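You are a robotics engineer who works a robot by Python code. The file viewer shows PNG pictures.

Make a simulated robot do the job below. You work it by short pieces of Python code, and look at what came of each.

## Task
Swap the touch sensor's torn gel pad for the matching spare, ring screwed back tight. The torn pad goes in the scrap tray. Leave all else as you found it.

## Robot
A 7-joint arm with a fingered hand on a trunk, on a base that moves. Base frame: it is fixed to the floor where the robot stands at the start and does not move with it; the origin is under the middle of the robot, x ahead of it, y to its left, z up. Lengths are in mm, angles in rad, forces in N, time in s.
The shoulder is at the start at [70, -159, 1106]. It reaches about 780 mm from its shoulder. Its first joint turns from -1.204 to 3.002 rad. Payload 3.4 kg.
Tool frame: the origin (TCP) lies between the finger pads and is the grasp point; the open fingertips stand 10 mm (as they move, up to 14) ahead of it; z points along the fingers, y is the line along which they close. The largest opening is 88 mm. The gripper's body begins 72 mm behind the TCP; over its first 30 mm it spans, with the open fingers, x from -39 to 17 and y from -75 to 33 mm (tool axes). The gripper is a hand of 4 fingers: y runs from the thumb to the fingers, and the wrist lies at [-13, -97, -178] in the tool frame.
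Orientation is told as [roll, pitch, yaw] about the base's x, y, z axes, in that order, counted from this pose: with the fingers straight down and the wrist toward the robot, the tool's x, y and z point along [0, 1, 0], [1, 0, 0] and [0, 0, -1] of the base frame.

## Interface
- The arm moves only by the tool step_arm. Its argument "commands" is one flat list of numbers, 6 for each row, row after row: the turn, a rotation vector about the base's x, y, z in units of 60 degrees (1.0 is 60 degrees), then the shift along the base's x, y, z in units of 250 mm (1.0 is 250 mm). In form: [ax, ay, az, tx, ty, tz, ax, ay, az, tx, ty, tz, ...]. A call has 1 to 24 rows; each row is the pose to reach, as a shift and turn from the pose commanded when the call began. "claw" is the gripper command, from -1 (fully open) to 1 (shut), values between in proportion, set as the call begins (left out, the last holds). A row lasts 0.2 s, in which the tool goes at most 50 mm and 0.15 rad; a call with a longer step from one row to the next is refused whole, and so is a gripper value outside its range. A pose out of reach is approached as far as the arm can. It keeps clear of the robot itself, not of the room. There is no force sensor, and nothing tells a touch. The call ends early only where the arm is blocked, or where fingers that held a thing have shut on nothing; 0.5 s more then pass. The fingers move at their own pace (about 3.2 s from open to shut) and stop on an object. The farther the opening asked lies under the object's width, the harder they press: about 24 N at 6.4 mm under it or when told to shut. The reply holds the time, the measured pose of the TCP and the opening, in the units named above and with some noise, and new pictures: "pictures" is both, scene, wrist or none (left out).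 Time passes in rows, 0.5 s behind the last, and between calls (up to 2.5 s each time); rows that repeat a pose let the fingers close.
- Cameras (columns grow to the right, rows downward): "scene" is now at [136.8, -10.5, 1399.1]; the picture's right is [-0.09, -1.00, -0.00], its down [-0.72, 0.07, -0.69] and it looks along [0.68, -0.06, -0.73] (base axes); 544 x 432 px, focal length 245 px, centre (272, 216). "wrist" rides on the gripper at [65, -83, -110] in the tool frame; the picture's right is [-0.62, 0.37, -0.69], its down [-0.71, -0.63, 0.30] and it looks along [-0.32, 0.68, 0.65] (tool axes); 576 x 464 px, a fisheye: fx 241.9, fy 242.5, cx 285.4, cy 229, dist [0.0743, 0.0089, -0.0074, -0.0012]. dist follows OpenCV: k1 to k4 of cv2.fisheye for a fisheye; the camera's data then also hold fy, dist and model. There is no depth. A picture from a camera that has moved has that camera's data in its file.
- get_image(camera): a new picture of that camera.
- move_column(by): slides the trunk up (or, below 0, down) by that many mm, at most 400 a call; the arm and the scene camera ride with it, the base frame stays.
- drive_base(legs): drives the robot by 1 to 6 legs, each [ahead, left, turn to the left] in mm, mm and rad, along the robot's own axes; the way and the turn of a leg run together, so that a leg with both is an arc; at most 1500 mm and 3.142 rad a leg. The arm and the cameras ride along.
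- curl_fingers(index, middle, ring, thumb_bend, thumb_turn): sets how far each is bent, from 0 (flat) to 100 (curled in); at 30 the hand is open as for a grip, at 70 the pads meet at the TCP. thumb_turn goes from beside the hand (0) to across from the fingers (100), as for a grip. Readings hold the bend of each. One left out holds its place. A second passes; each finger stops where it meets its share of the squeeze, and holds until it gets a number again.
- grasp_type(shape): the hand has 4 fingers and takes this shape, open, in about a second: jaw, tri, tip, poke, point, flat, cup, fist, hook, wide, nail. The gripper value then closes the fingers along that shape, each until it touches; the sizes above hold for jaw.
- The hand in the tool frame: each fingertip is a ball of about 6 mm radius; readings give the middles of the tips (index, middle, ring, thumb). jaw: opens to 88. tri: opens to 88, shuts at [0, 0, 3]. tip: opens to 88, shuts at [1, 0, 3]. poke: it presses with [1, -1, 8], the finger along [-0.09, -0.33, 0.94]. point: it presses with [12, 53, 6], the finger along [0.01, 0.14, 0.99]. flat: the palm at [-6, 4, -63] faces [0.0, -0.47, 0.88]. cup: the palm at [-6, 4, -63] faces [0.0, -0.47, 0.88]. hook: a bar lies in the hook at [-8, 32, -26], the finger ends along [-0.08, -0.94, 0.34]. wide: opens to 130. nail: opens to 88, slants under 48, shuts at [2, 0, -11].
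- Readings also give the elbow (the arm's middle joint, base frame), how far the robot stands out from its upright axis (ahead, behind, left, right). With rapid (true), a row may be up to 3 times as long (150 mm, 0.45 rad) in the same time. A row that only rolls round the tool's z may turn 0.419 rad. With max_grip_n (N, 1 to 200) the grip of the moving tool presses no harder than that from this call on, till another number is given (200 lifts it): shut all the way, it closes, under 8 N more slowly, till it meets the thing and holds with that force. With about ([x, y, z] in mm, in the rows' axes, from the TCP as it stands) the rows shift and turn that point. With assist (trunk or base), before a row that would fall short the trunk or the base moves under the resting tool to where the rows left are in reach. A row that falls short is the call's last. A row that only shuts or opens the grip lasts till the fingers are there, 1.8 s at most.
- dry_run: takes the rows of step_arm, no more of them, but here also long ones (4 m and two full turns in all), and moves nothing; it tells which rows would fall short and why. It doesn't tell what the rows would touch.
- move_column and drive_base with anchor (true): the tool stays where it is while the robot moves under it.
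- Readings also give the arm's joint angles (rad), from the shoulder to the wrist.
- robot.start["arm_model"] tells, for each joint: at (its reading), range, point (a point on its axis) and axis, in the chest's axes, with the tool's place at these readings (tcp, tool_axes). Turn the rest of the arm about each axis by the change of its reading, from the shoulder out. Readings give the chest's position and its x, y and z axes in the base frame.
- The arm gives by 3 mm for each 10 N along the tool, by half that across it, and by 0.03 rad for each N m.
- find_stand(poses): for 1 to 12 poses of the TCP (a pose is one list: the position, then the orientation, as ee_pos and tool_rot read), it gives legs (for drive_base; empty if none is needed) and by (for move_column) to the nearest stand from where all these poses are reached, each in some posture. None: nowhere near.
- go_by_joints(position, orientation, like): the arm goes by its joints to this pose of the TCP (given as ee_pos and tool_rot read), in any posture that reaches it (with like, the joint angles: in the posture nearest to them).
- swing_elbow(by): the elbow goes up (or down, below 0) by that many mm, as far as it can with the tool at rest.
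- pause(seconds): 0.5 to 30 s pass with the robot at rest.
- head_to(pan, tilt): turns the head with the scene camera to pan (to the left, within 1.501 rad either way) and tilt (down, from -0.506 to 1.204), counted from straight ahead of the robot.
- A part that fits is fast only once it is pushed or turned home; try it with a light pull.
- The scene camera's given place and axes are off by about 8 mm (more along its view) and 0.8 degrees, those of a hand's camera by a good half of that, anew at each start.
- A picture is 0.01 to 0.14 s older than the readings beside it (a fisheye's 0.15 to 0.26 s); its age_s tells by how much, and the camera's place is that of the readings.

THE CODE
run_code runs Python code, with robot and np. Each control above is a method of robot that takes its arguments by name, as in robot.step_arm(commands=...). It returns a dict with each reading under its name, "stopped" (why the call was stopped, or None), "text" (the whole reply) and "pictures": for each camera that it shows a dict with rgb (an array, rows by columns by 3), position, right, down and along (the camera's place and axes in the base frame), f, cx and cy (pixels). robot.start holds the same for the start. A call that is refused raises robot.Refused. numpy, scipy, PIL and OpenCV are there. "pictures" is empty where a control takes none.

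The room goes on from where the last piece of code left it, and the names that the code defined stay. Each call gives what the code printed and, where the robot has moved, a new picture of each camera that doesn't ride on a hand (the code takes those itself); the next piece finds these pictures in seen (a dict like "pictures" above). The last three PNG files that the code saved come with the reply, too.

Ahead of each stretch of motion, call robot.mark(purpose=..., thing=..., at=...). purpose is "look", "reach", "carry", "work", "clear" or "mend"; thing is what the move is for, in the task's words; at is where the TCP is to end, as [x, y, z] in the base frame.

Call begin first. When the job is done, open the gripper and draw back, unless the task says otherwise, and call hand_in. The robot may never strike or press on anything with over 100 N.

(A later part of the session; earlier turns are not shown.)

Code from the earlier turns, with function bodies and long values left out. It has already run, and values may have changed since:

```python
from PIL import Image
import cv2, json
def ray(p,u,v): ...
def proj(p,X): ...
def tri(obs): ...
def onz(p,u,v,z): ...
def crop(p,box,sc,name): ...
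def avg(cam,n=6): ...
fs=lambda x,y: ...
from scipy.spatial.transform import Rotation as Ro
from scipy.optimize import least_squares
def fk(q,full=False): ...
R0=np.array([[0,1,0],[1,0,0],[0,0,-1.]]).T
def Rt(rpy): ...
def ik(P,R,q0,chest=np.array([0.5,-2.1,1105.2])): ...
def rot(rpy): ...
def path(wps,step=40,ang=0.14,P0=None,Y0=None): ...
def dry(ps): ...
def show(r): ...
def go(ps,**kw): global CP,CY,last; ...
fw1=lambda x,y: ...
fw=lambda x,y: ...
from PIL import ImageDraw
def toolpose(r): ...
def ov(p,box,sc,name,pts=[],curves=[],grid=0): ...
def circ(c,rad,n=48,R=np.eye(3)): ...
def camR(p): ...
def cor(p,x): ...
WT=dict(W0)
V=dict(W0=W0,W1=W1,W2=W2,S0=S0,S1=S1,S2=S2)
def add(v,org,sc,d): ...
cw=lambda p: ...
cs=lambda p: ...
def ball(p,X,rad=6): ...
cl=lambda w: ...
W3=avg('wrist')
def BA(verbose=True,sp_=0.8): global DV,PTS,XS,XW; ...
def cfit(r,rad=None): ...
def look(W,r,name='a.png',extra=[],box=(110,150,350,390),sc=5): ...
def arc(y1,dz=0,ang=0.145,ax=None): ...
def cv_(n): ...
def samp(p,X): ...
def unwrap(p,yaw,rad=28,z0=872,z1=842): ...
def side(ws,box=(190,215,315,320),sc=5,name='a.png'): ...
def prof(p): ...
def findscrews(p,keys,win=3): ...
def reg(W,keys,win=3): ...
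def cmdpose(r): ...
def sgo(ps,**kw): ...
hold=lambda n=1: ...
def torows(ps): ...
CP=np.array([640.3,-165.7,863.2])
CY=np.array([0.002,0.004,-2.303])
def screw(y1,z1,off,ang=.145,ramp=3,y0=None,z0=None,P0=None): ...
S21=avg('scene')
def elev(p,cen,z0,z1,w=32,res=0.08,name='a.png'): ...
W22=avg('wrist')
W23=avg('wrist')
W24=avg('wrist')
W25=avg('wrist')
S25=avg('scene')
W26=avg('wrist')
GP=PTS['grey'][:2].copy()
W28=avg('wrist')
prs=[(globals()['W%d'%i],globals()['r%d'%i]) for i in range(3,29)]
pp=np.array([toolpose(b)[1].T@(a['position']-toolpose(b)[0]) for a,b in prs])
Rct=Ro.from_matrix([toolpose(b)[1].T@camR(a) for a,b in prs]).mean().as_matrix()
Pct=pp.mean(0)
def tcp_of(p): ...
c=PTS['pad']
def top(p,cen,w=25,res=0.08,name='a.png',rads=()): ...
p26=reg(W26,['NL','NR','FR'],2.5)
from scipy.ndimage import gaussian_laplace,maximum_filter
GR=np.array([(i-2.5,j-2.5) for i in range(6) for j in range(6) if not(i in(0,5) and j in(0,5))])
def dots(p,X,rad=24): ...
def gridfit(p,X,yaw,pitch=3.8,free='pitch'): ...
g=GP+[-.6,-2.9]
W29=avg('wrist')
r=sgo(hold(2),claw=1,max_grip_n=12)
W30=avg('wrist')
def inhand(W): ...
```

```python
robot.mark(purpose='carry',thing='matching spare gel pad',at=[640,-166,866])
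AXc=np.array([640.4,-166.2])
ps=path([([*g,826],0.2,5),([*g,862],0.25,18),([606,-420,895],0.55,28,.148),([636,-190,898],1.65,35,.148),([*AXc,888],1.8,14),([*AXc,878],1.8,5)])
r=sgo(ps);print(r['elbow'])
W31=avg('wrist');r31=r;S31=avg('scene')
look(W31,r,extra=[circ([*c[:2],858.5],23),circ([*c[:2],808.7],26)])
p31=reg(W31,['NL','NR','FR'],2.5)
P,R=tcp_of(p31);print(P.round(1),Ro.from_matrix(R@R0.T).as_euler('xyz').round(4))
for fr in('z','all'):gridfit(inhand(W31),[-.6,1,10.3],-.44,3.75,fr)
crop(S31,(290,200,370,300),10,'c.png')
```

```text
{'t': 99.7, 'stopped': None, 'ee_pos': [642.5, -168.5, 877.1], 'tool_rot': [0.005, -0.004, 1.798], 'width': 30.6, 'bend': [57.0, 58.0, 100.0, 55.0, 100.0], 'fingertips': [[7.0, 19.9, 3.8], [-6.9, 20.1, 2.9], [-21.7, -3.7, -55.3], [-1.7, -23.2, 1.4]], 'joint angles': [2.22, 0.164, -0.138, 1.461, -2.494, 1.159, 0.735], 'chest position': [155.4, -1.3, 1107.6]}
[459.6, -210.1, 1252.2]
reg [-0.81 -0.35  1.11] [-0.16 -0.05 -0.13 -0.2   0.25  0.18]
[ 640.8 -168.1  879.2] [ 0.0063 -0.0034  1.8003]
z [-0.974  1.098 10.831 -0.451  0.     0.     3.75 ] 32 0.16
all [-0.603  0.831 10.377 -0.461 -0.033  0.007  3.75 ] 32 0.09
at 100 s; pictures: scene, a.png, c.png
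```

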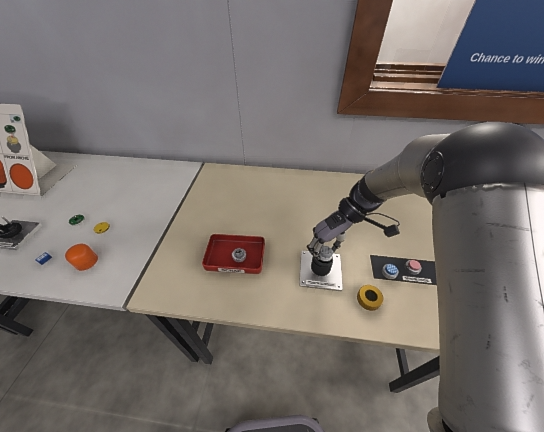

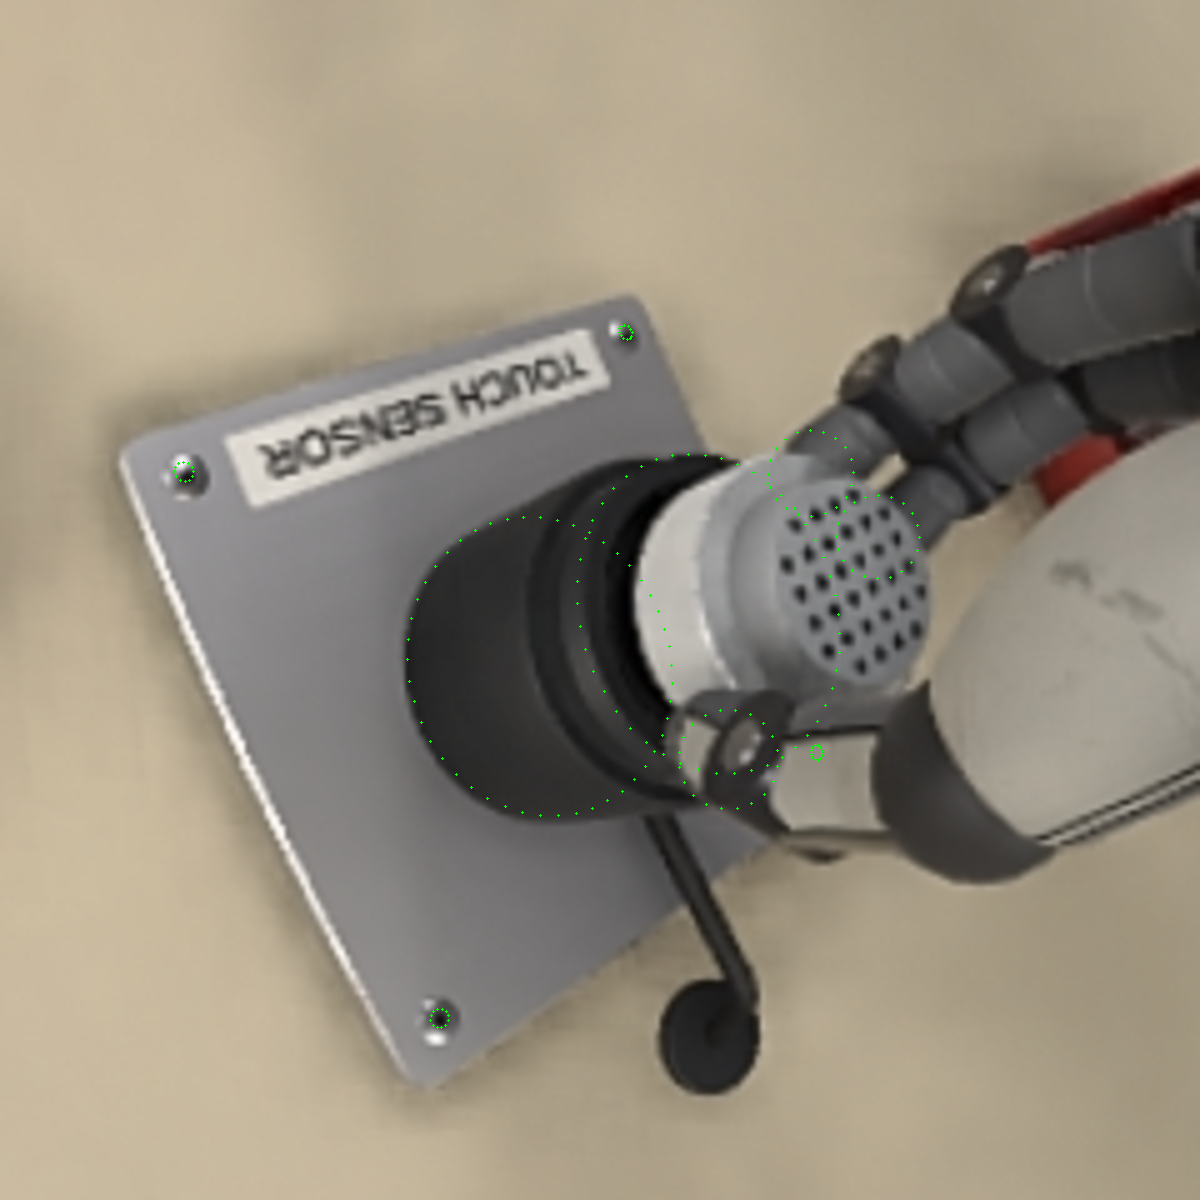

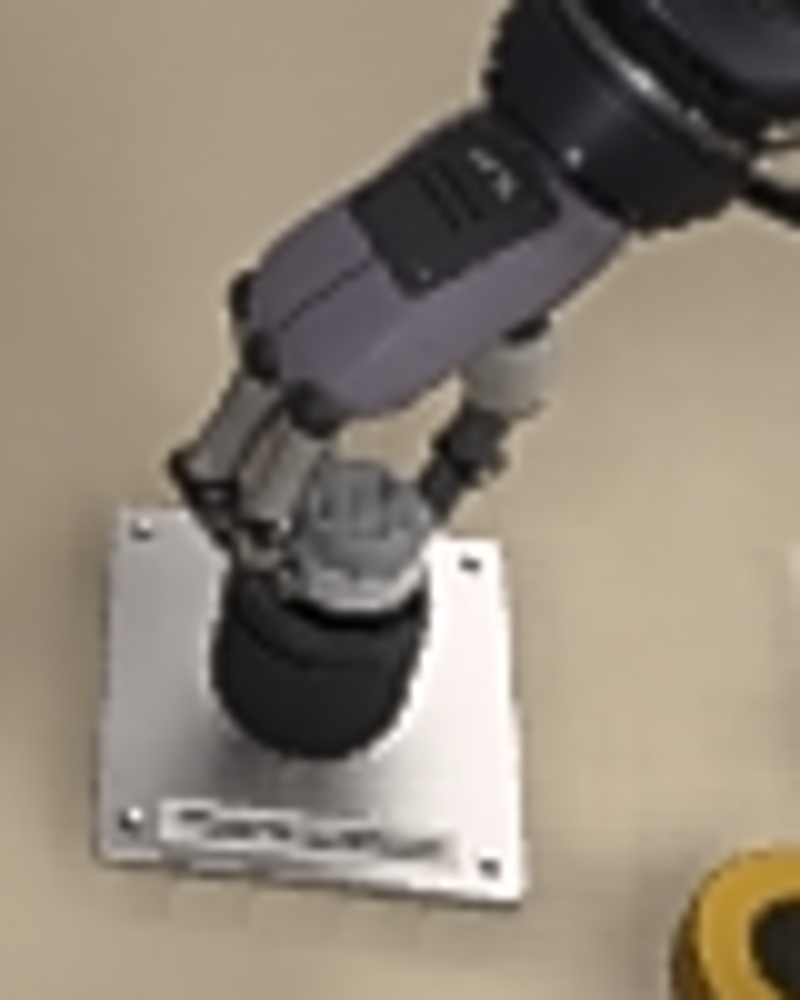

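```python
for n in('W3','W4','W5','W6','W23'): gridfit(cv_(n),[640.6,-166.4,876],-.222,3.75,'all')
x=gridfit(inhand(W31),[-.6,1,10.3],-.44,3.75,'all')
H=R@R0.T
topw=P+H@x[:3];Rp=H@Ro.from_euler('zxy',x[3:6]).as_matrix();print('top',topw,'n',Rp[:,2],'bottom',topw-22*Rp[:,2])
ov(p31,(205,225,305,320),12,'a.png',curves=[circ(topw,13,48,Rp),circ(topw-8.3*Rp[:,2],19,64,Rp),circ(topw-22.3*Rp[:,2],19,64,Rp),circ([640.35,-166.2,858.5],23,80),circ([640.35,-166.2,858.5],20,80)])
q=dict(p31);q['rgb']=(255*(W31['rgb']/255.)**.5).astype(np.uint8)
ov(q,(205,225,305,320),12,'b.png',curves=[circ(topw-[0,0,8.3],19,64),circ(topw-[0,0,22.3],19,64),circ([640.35,-166.2,857.5],23.3,80)])
q=inhand(W29);q['rgb']=(255*(W29['rgb']/255.)**.6).astype(np.uint8);t=np.array([.685,1.565,8.9])
ov(q,(205,225,305,320),12,'c.png',curves=[circ(t-[0,0,8.3],19,64),circ(t-[0,0,22.3],19,64)])
```

```text
all [ 640.011 -166.488  876.144   -0.219   -0.001   -0.012    3.75 ] 24 0.18
all [ 639.786 -166.19   877.004   -0.222    0.006   -0.007    3.75 ] 23 0.15
all [ 640.731 -166.144  875.796   -0.218   -0.008    0.01     3.75 ] 24 0.14
all [ 639.689 -166.2    875.445   -0.22     0.003   -0.001    3.75 ] 23 0.14
all [ 639.502 -166.62   877.59    -0.218    0.008    0.004    3.75 ] 23 0.13
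all [-0.603  0.831 10.377 -0.461 -0.033  0.007  3.75 ] 32 0.09
top [ 640.22639856 -168.94395986  889.60981322] n [-0.02682629 -0.00282289  0.99963612] bottom [ 640.81657695 -168.88185623  867.61781848]
at 100 s; pictures: a.png, b.png, c.png
```

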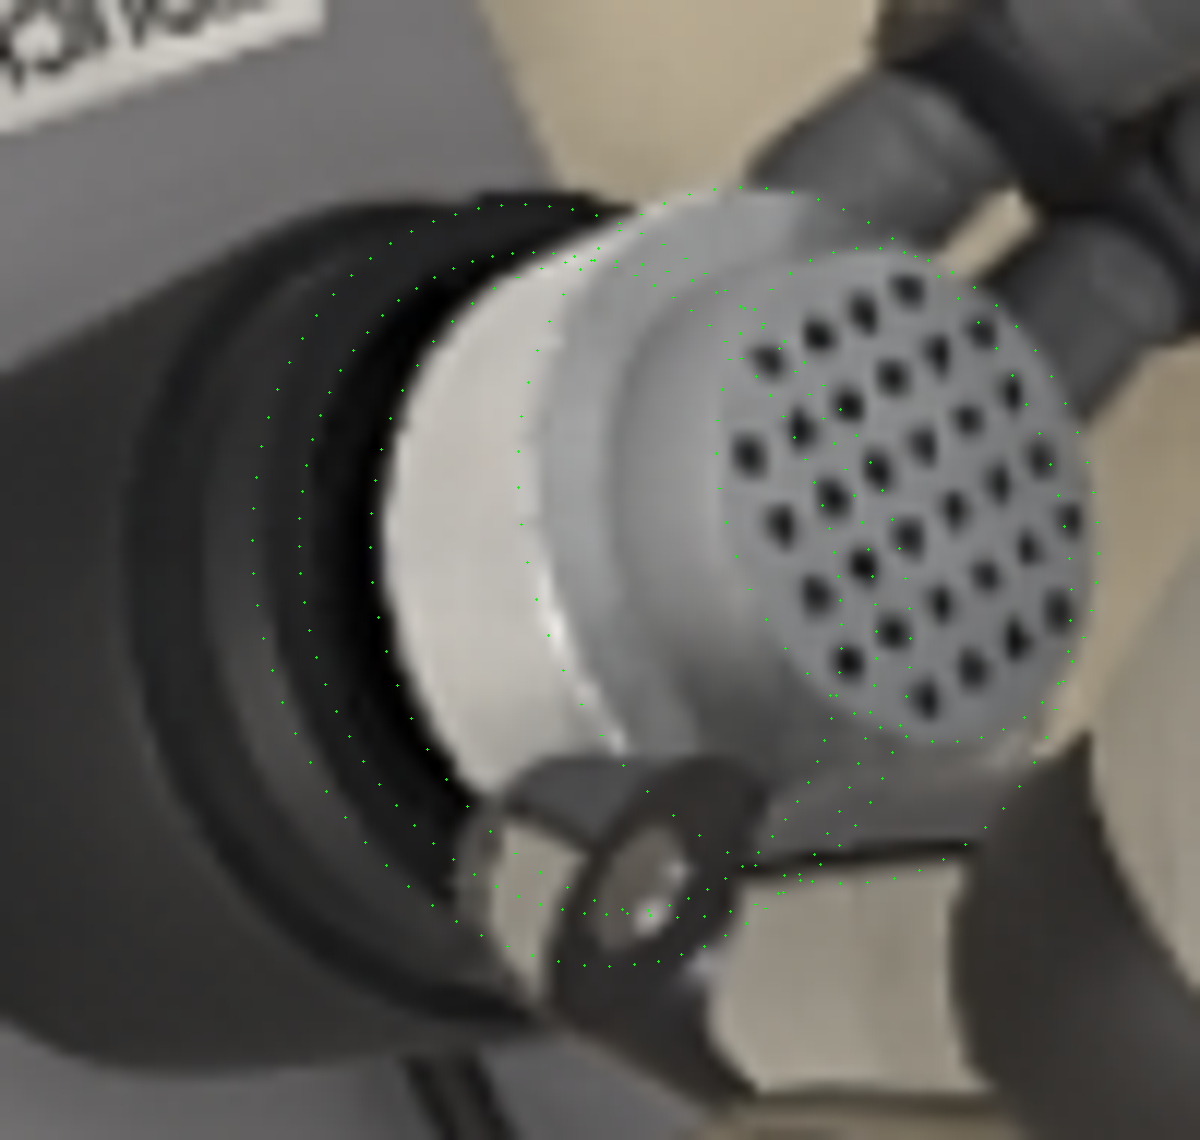

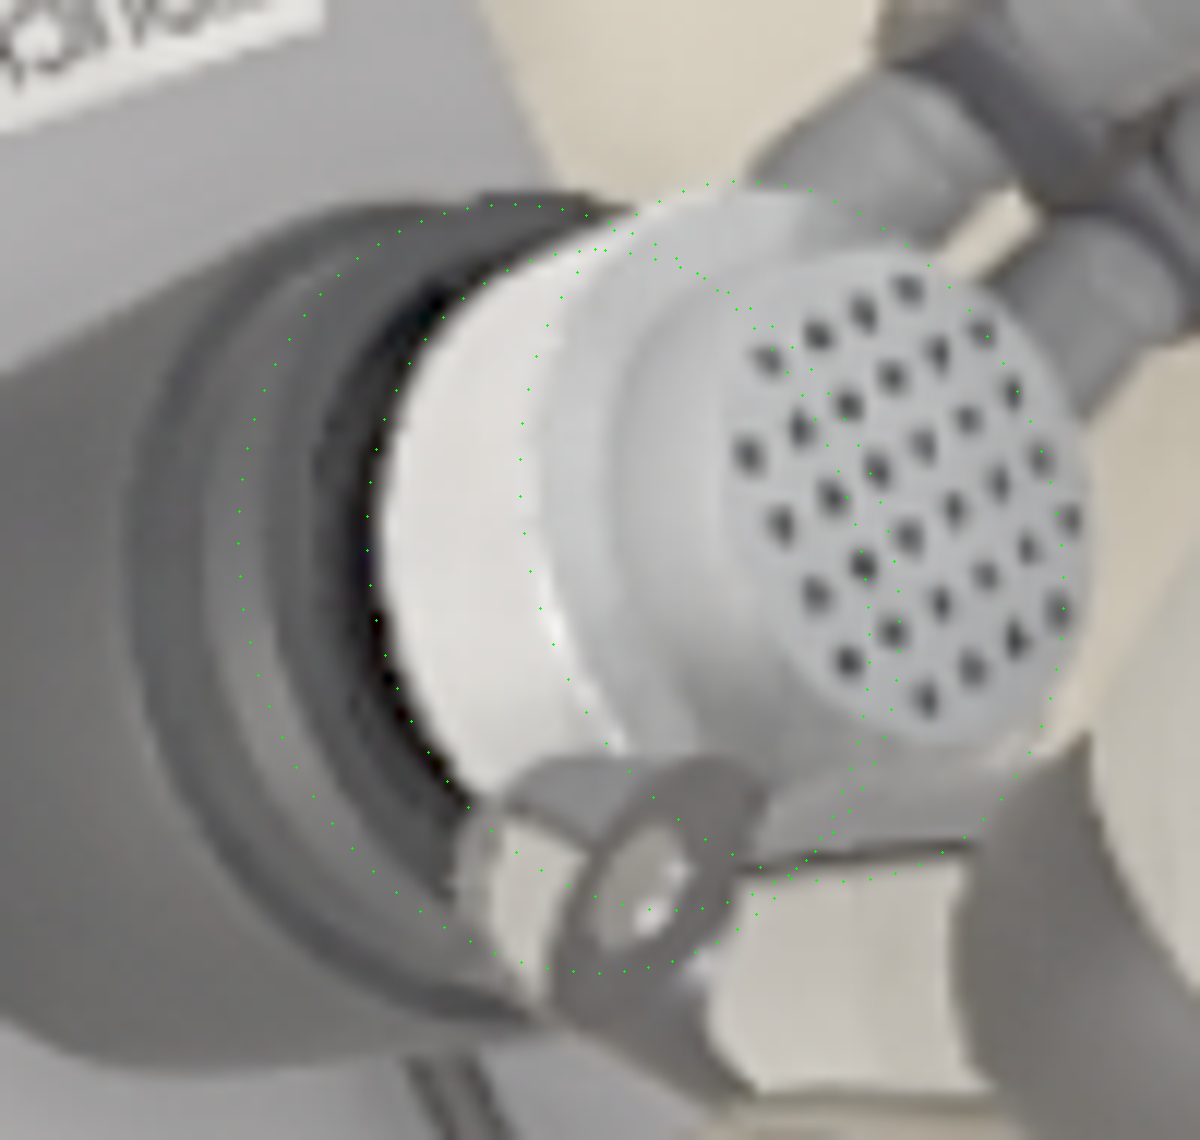

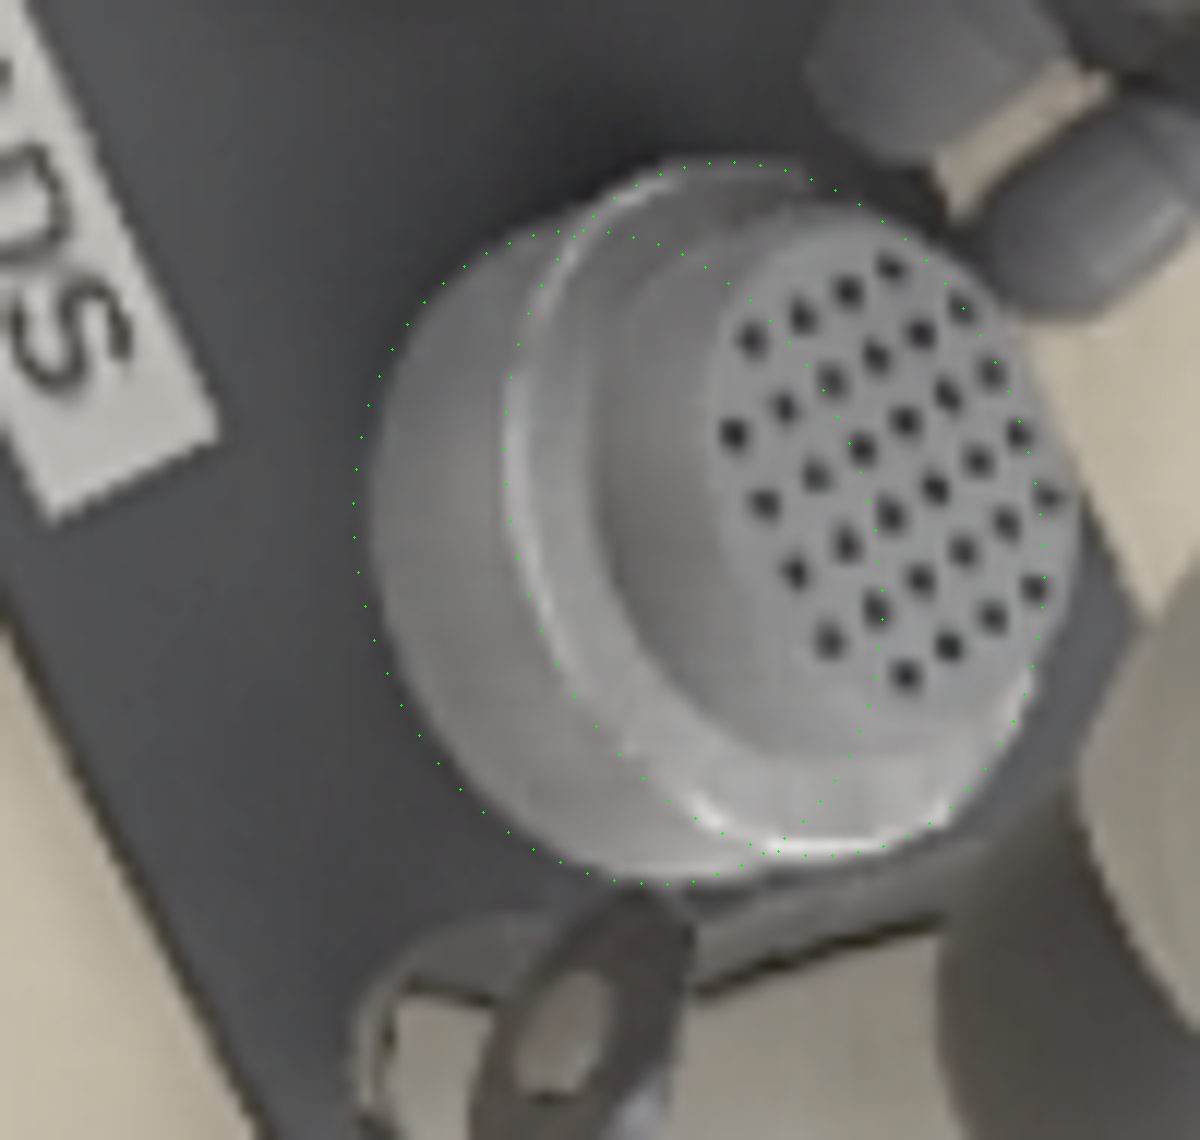

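```python
def padw(W,keys=['NL','NR','FR'],x0=[-.6,.85,10.4],yaw=-.46):
    p=reg(W,keys,2.5);P,R=tcp_of(p);x=gridfit(inhand(W),x0,yaw,3.75,'all');H=R@R0.T
    t=P+H@x[:3];Rp=H@Ro.from_euler('zxy',x[3:6]).as_matrix();print('tcp',P.round(1),'top',t.round(2),'n',Rp[:,2].round(3));return p,t
r=sgo(path([(CP+[-.1,2.6,-3.5],1.8,5),(CP+[-.1,2.6,-7],1.8,5)]))
W32=avg('wrist');r32=r
p32,t=padw(W32)
side([W31,W32],sc=7)
```

```text
{'t': 100.5, 'stopped': None, 'ee_pos': [640.5, -166.4, 871.5], 'tool_rot': [0.005, -0.004, 1.798], 'width': 29.9, 'bend': [57.0, 57.0, 100.0, 57.0, 100.0], 'fingertips': [[7.0, 19.9, 3.8], [-6.9, 20.1, 2.9], [-21.7, -3.7, -55.3], [-1.7, -23.2, 1.4]], 'joint angles': [2.203, 0.162, -0.133, 1.461, -2.487, 1.145, 0.728], 'chest position': [155.4, -1.3, 1107.6]}
reg [ 0.02 -0.02  1.21] [ 0.03  0.07 -0.05 -0.22  0.08  0.16]
all [-0.45   0.438 10.14  -0.419 -0.022  0.012  3.75 ] 32 0.09
tcp [ 640.9 -165.2  871.4] top [ 640.59 -165.76  881.57] n [-0.019  0.006  1.   ]
at 101 s; pictures: scene, a.png
```

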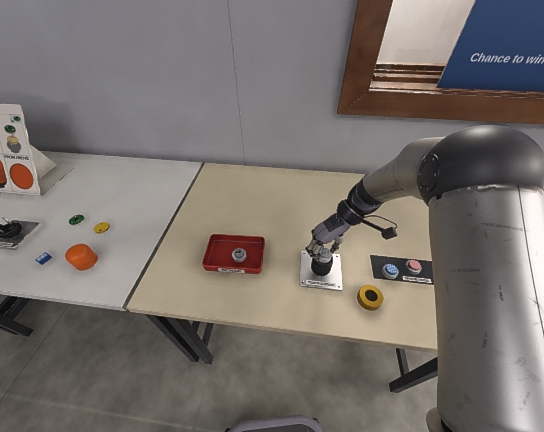

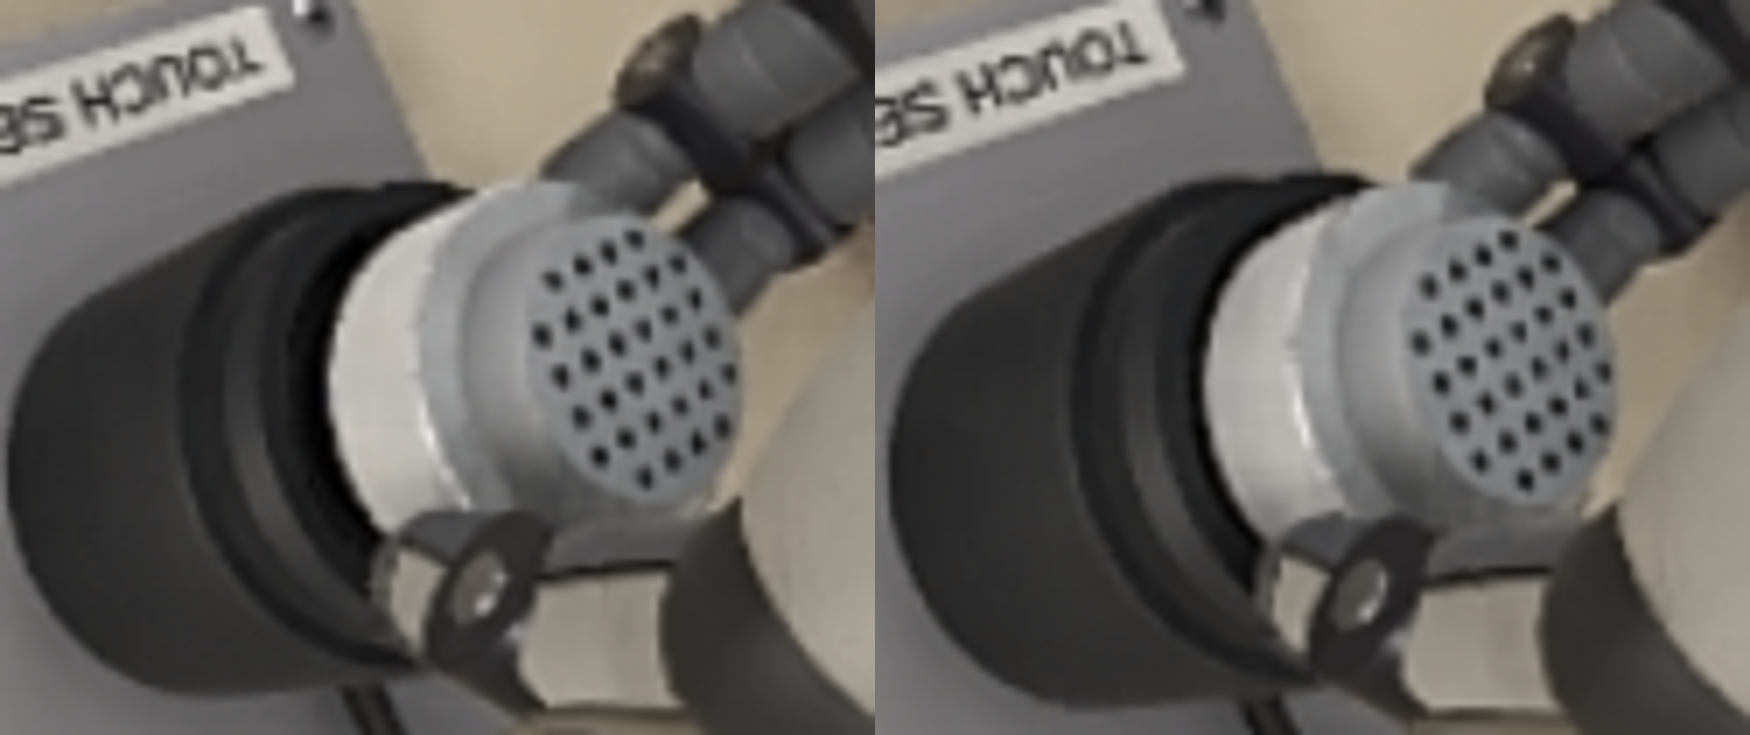

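```python
r=sgo(path([(CP+[-.5,-.3,-1.2],1.8,5),(CP+[-.5,-.3,-6.2],1.8,1.7)]))
W33=avg('wrist');r33=r
p33,t=padw(W33,yaw=-.42)
side([W32,W33],sc=7)
```

```text
{'t': 101.6, 'stopped': None, 'ee_pos': [640.2, -164.3, 869.8], 'tool_rot': [0.002, -0.007, 1.8], 'width': 29.1, 'bend': [58.0, 58.0, 100.0, 55.0, 100.0], 'fingertips': [[6.5, 18.2, 3.3], [-6.9, 19.5, 2.7], [-21.7, -3.7, -55.3], [0.9, -23.9, 3.0]], 'joint angles': [2.196, 0.164, -0.131, 1.456, -2.482, 1.143, 0.721], 'chest position': [155.5, -0.6, 1107.9]}
reg [-0.5   0.12 -0.35] [-0.15  0.03 -0.01 -0.04  0.09 -0.02]
all [-1.484  1.362 10.106 -0.459 -0.021 -0.007  3.75 ] 32 0.09
tcp [ 640.4 -164.8  869.3] top [ 639.47 -166.62  879.38] n [-0.017 -0.016  1.   ]
at 102 s; pictures: scene, a.png
```

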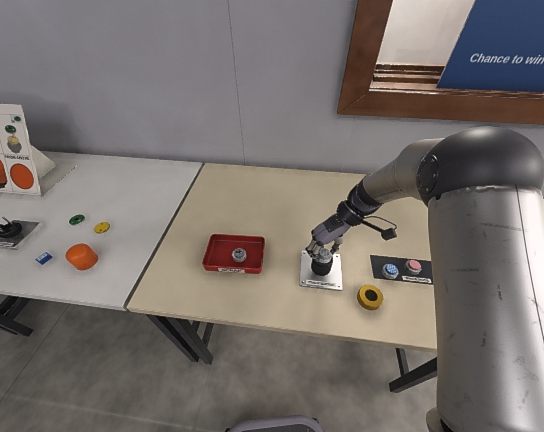

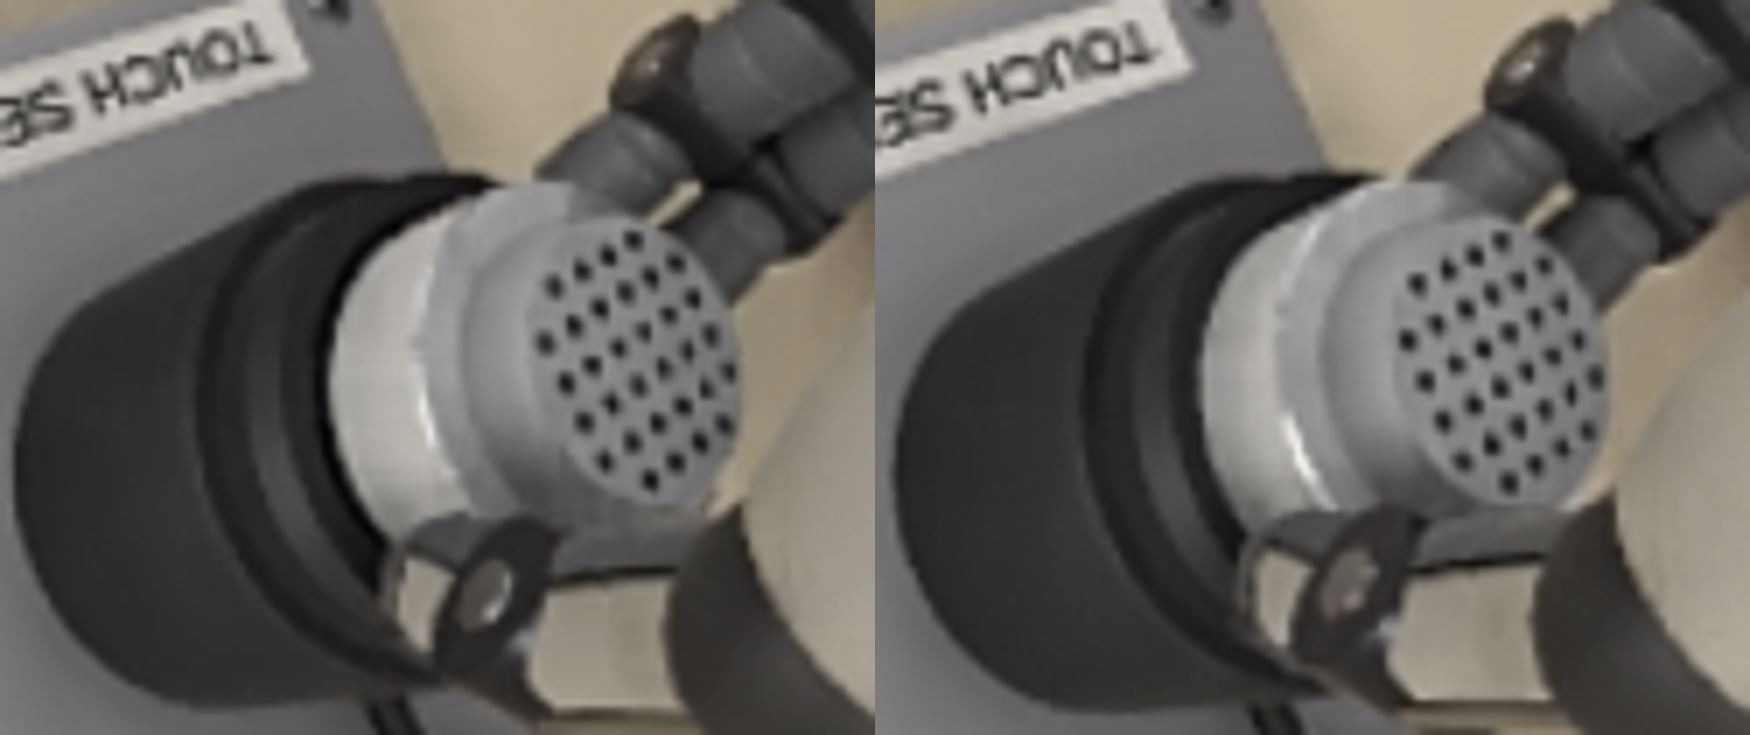

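```python
for W,yw in((W24,-1.12),(W25,-1.03),(W26,-1.03)): padw(W,x0=[0,0.5,9.5],yaw=yw)
def gam(W,g=.5):
    q=dict(W);q['rgb']=(255*(W['rgb']/255.)**g).astype(np.uint8);return q
side([gam(W24),gam(W33)],box=(215,225,305,320),sc=9)
side([gam(W25),gam(W32)],box=(215,225,305,320),sc=9,name='b.png')
S33=avg('scene');side([S33,S21,S25],box=(303,235,343,280),sc=14,name='c.png')
```

```text
reg [ 0.59 -0.08  0.04] [-0.18  0.28 -0.05 -0.48  0.33  0.31]
all [-0.892  0.167  9.271 -1.125 -0.007  0.004  3.75 ] 24 0.17
tcp [ 640.8 -166.   867.3] top [ 640.14 -166.58  876.62] n [0.    0.005 1.   ]
reg [ 0.49  1.03 -0.38] [-0.17  0.27 -0.02 -0.51  0.25  0.27]
all [-0.067 -0.006  9.092 -1.117 -0.001  0.025  3.75 ] 23 0.15
tcp [ 640.7 -165.8  868.1] top [ 640.65 -165.84  877.23] n [0.017 0.017 1.   ]
reg [-0.34 -0.17 -0.41] [-0.15  0.3  -0.11 -0.45  0.26  0.24]
all [ 0.105 -0.974  7.939 -1.11   0.041  0.032  3.75 ] 24 0.18
tcp [ 641.7 -166.8  902.8] top [ 642.58 -167.32  910.74] n [ 0.057 -0.004  0.998]
at 102 s; pictures: a.png, b.png, c.png
```

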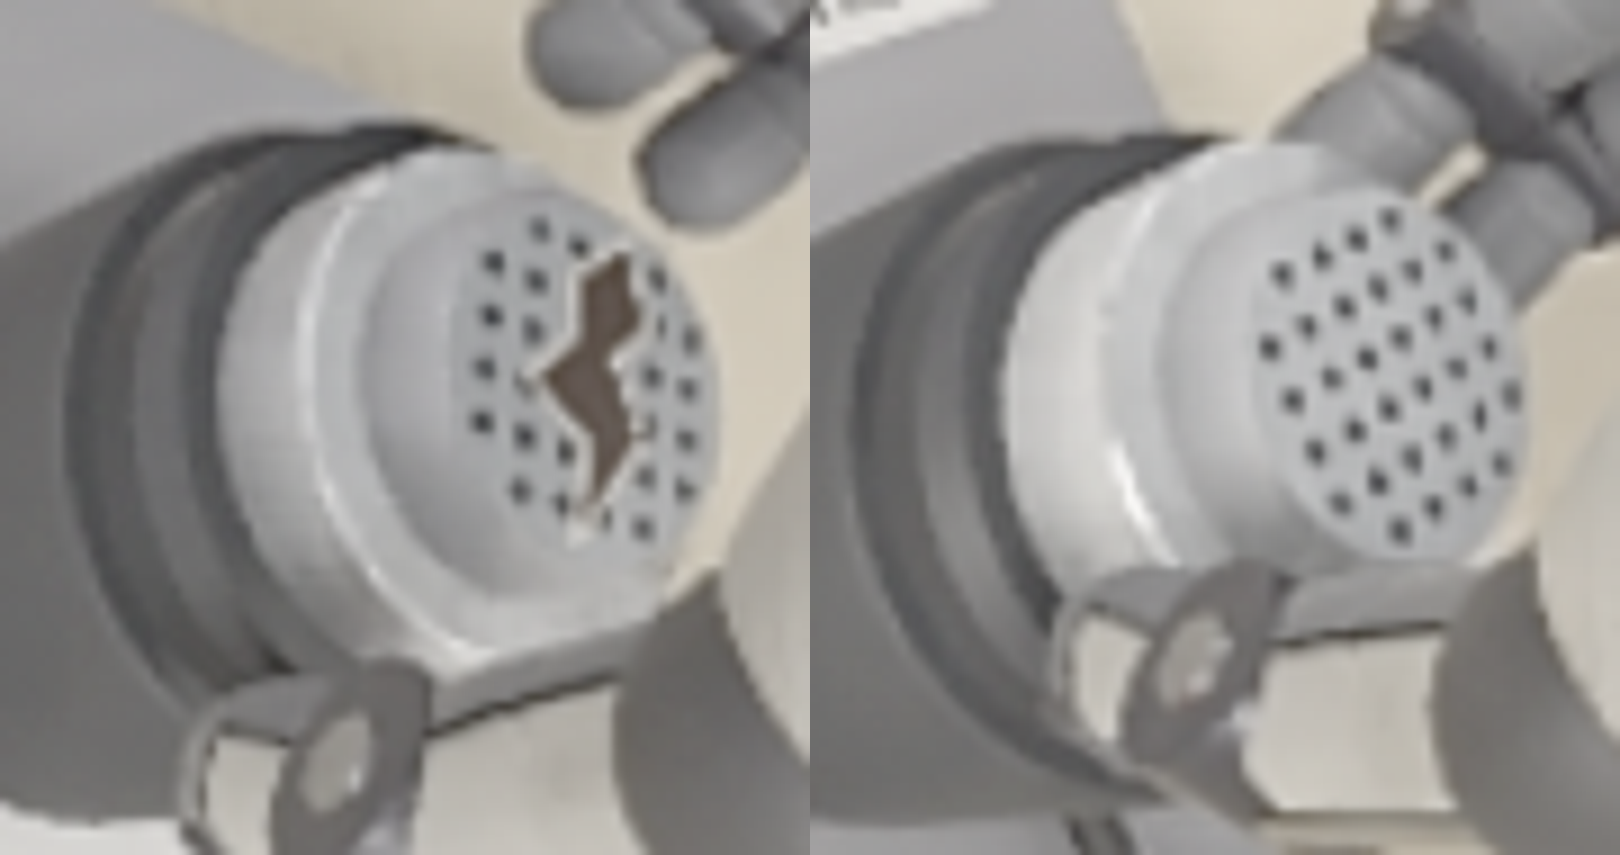

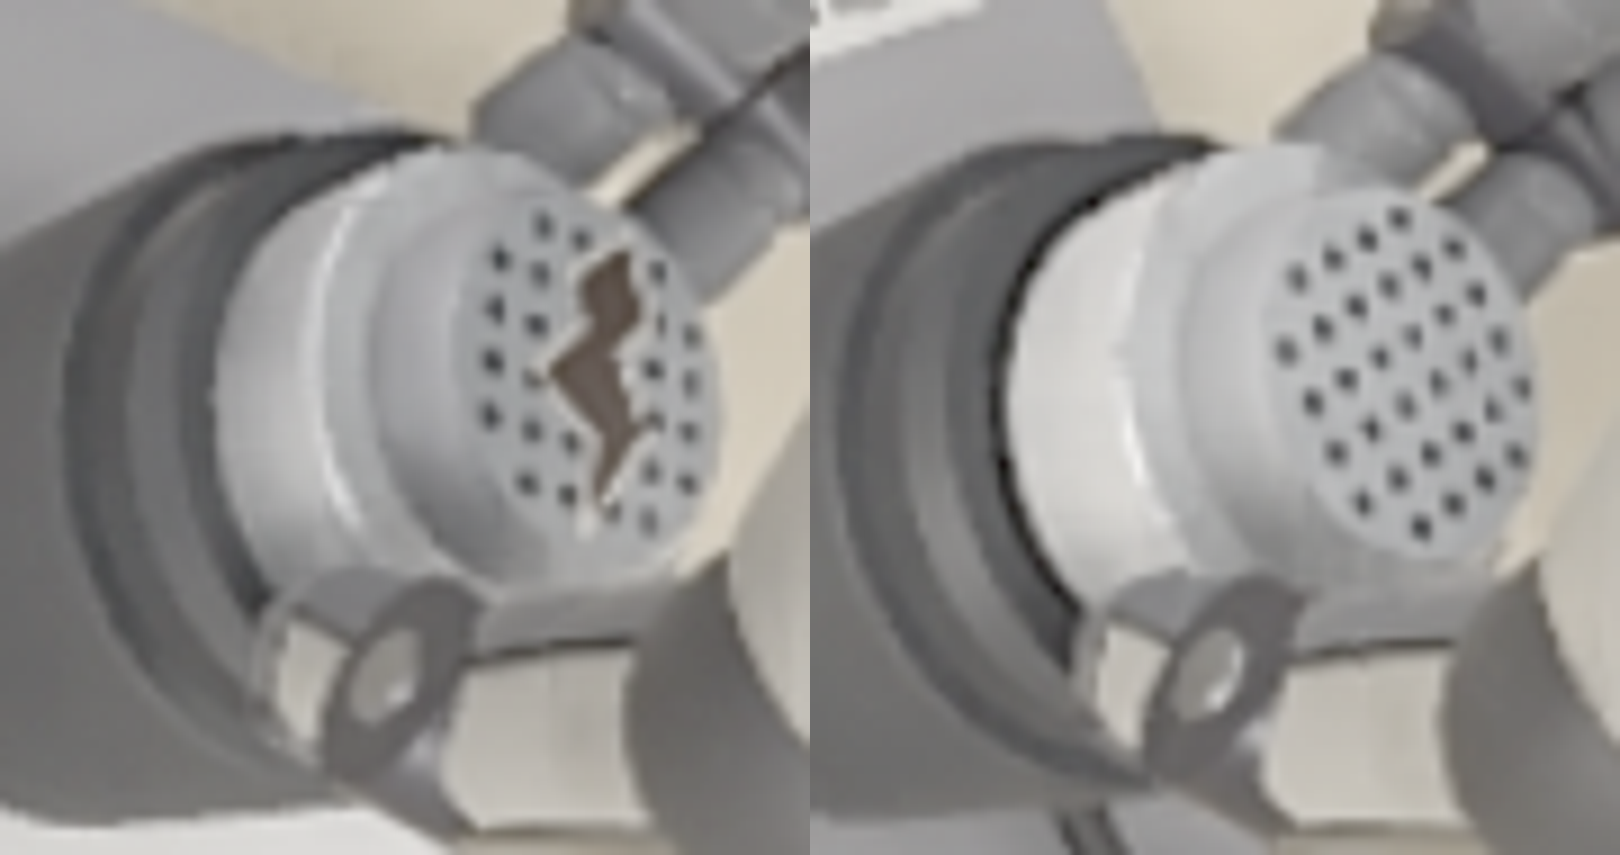

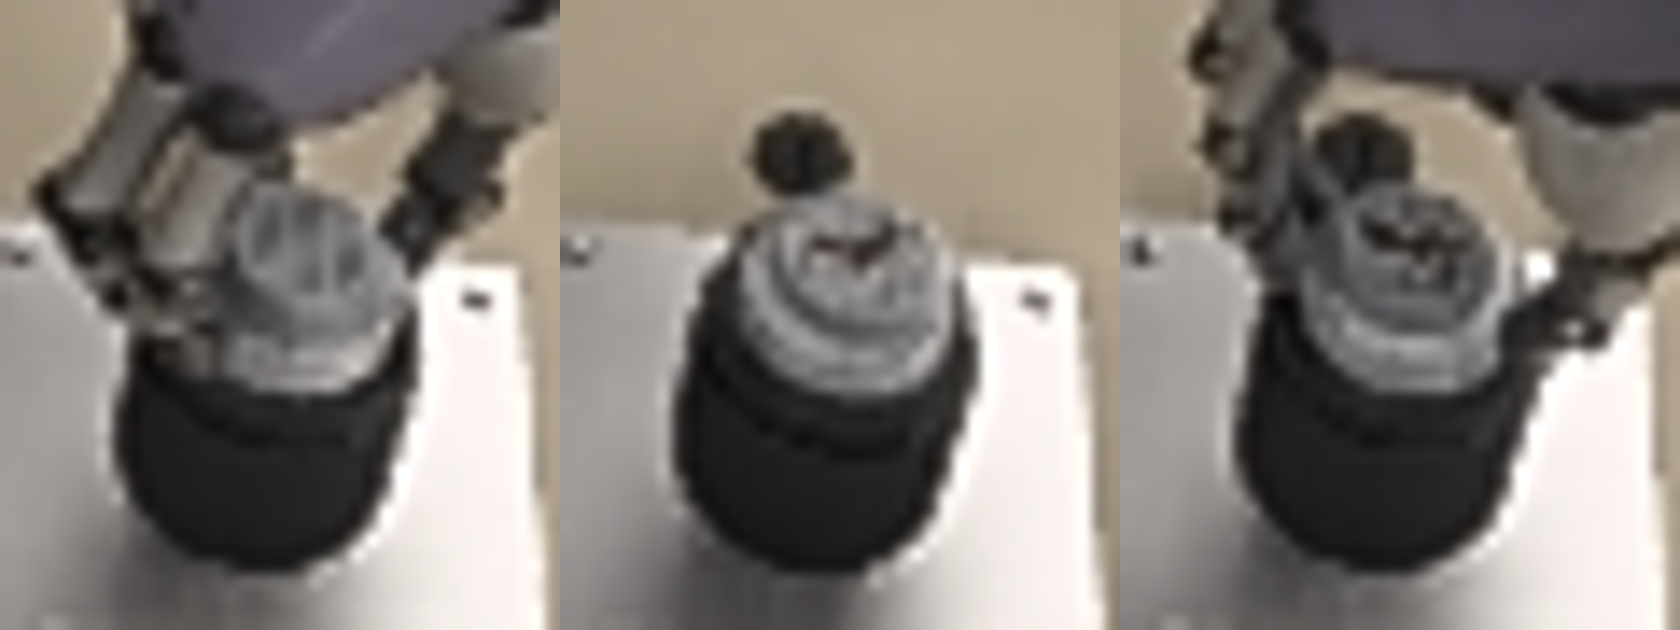

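```python
robot.mark(purpose='clear',thing='matching spare gel pad',at=[640,-165,897])
g=CP[:2].copy()
r=sgo([(np.r_[g,868.3],CY.copy())]*4+path([([*g,897],1.8,10)],P0=np.r_[g,868.3]),claw=cl(76))
W34=avg('wrist');r34=r
p34=reg(W34,['NL','NR','FR'],2.5)
for fr in('z','all'):gridfit(p34,[640,-166.4,876.5],-.23,3.75,fr)
side([gam(W23),gam(W34)],box=(185,235,285,330),sc=8)
```

```text
{'t': 103.4, 'stopped': None, 'ee_pos': [641.2, -164.6, 897.2], 'tool_rot': [0.005, -0.001, 1.799], 'width': 76.8, 'bend': [35.0, 35.0, 95.0, 35.0, 98.0], 'fingertips': [[7.1, 43.8, 4.2], [-7.6, 44.6, 2.5], [-20.7, -5.6, -47.5], [-0.1, -44.9, 2.9]], 'joint angles': [2.265, 0.141, -0.154, 1.477, -2.484, 1.185, 0.75], 'chest position': [155.1, -1.6, 1106.8]}
reg [-0.   -0.47 -1.18] [-0.19  0.12 -0.01  0.02  0.08 -0.1 ]
z [ 640.066 -166.958  876.565   -0.216    0.       0.       3.75 ] 32 0.08
all [ 639.935 -167.266  877.002   -0.215   -0.01     0.005    3.75 ] 32 0.07
at 103 s; pictures: scene, a.png
```

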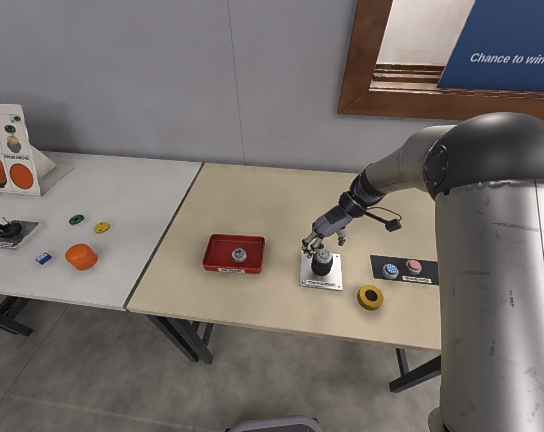

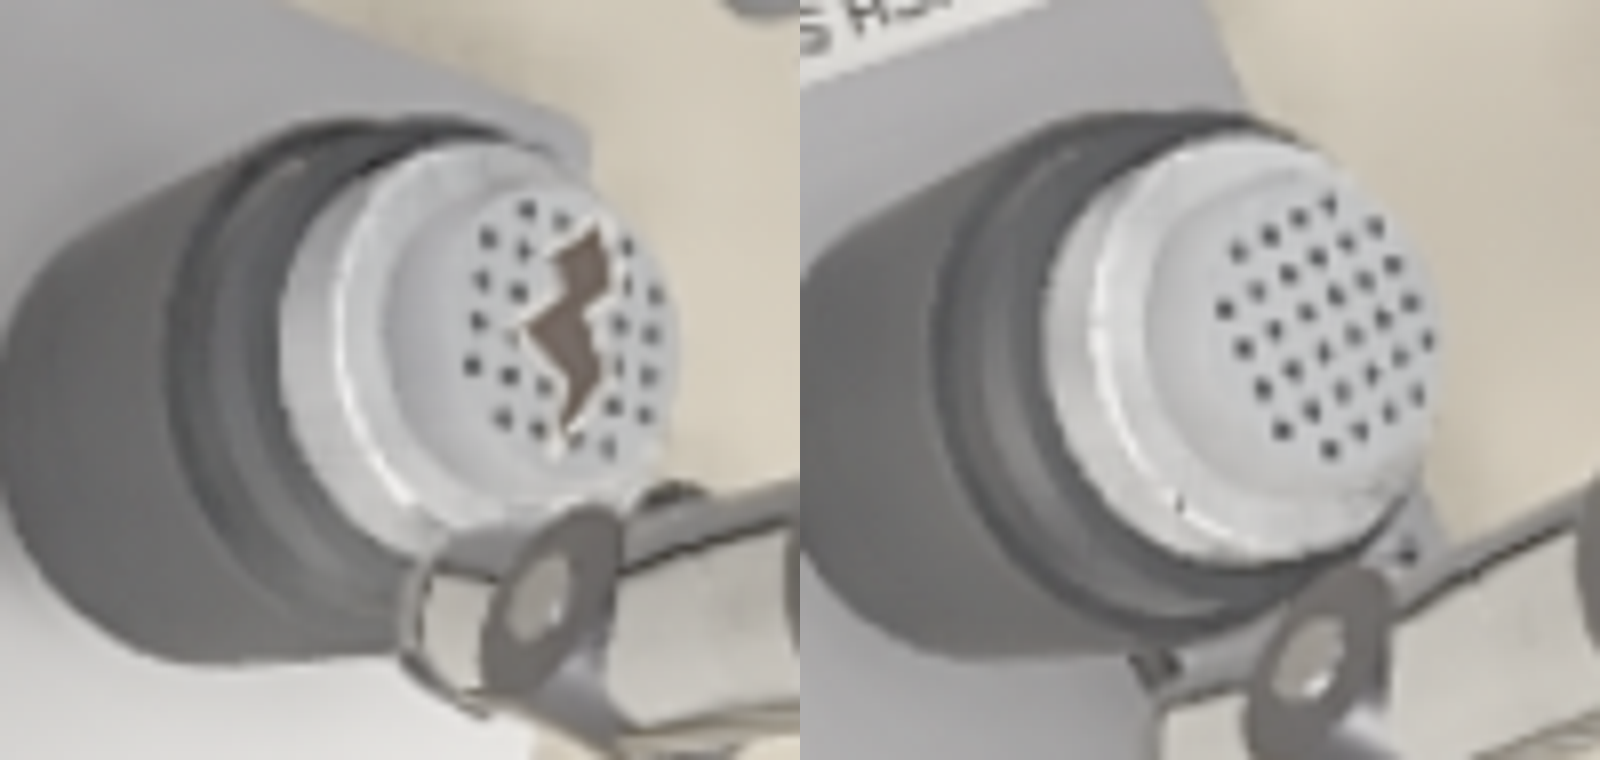

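```python
p22=reg(W22,['NL','NR'],2)
Image.fromarray(np.hstack([top(p22,[546,-265.5,822.3],w=36,res=.1,rads=[15,27.5]),top(cv_('W2'),[640.35,-166.2,871],w=36,res=.1,rads=[15,27.5])])).save('a.png')
pc=np.r_[AXc,865]
for hi in(2.0,2.4,2.8,3.2):
    ps=path([(pc,hi,100,3),(pc,-2.3,100,.5),(pc,hi,100,.6)])
    print(hi,len(ps),dry(ps)[:160])
```

```text
reg [-0.87 -0.5  -0.43] [ 0.42 -0.14 -0.42  0.15]
2.0 18 every row is in reach
2.4 19 every row is in reach
2.8 21 would fall short: row 8 (row 8: the arm would meet the robot's body; short by 0.0 mm and 0.227 rad; another posture of the arm reaches the last pose; with assis
3.2 22 would fall short: row 8 (row 8: the arm would meet the robot's body; short by 0.0 mm and 0.105 rad; another posture of the arm reaches the last pose; with assis
at 103 s; pictures: scene, a.png
```

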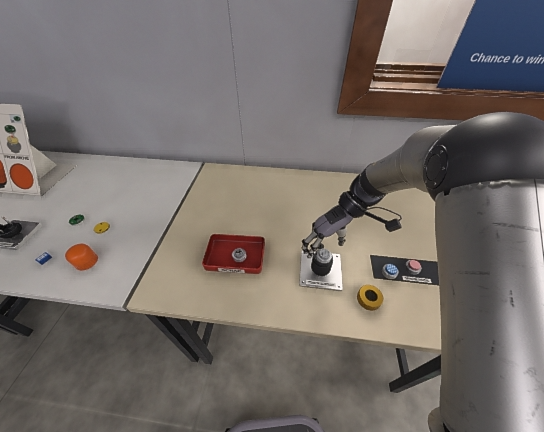

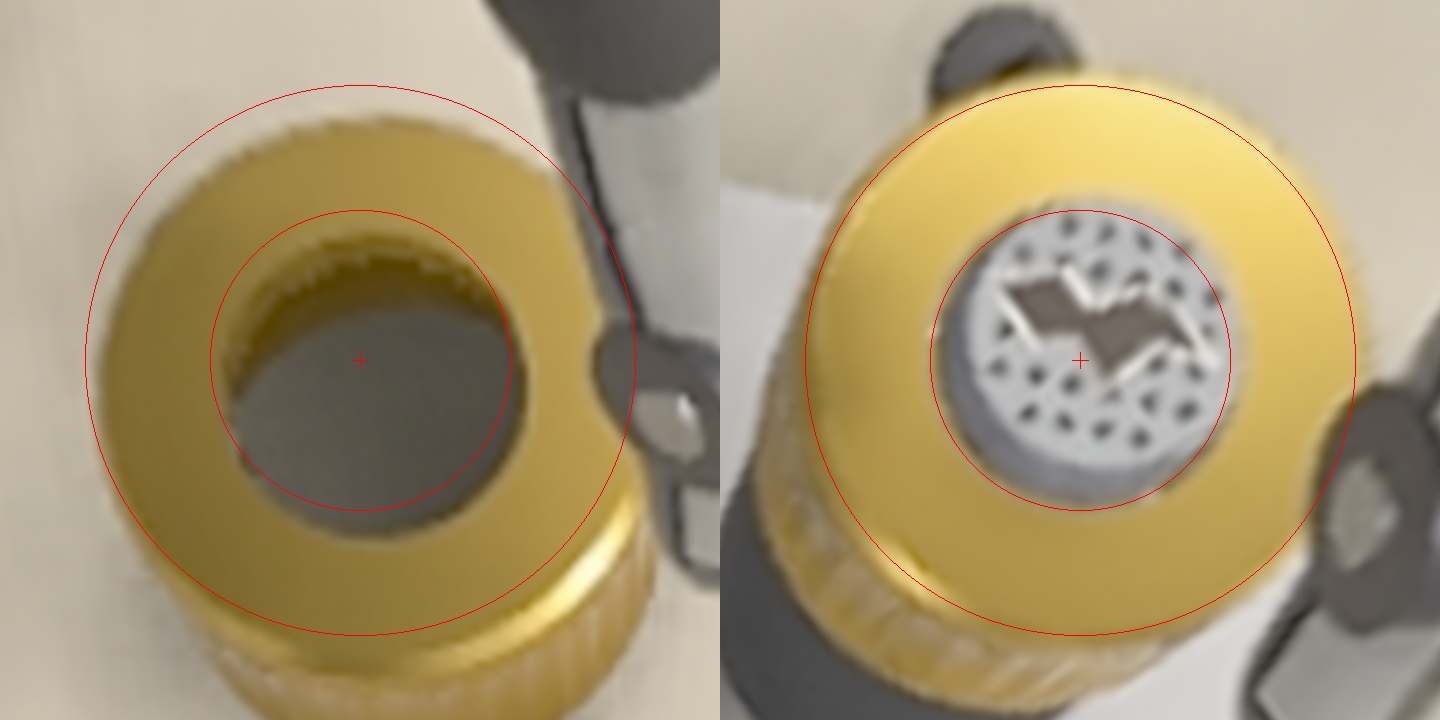

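```python
RP=np.array([543.5,-267.])
robot.mark(purpose='reach',thing='ring of the touch sensor',at=[543,-267,813])
r=sgo(path([([590,-222,900],2.0,28),([552,-260,875],2.15,25),([*RP,845],2.2,17)]));print(r['elbow'])
W35=avg('wrist');r35=r
def ringfit(W,x0,name='a.png',tilt=False):
    # fit the ring's hole, far top edge and near lower edge in the hand frame
    p=inhand(W);x=np.array([*x0,0,0],float);az=np.arctan2(p['position'][1],p['position'][0])
    def model(x,dr=0):
        R=Ro.from_euler('xy',x[3:5]).as_matrix();o=[]
        for dz,rad,angs in RM:
            a=az+np.radians(angs);o.append(x[:3]+np.stack([(rad+dr)*np.cos(a),(rad+dr)*np.sin(a),0*a+dz],1)@R.T)
        return o
    return p,model,x
RM=[(0,15,np.arange(0,360,8.)),(-1.5,27.8,np.arange(0,360,6.)),(-23,28,np.arange(-80,80,6.))]
p,model,x=ringfit(W35,[0,0,824-845])
ov(p,(170,200,330,350),8,'a.png',curves=model(x))
p,model,x=ringfit(W3,[0,0,0]);P,R=tcp_of(cv_('W3'));x[:3]=(R@R0.T).T@(np.array([640.35,-166.2,872.4])-P);print(x)
ov(p,(170,200,330,350),8,'b.png',curves=model(x))
```

```text
{'t': 105.4, 'stopped': None, 'ee_pos': [543.0, -266.8, 843.3], 'tool_rot': [0.003, -0.002, 2.199], 'width': 76.8, 'bend': [35.0, 35.0, 95.0, 35.0, 98.0], 'fingertips': [[7.1, 43.8, 4.2], [-7.6, 44.6, 2.5], [-20.8, -5.9, -45.6], [-0.1, -44.9, 2.9]], 'joint angles': [2.168, 0.105, -0.476, 1.639, -2.505, 1.292, 0.068], 'chest position': [154.2, -1.5, 1105.9]}
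[468.3, -202.4, 1240.3]
[-0.75075531  1.37478734  5.70266797  0.          0.        ]
at 105 s; pictures: scene, a.png, b.png
```

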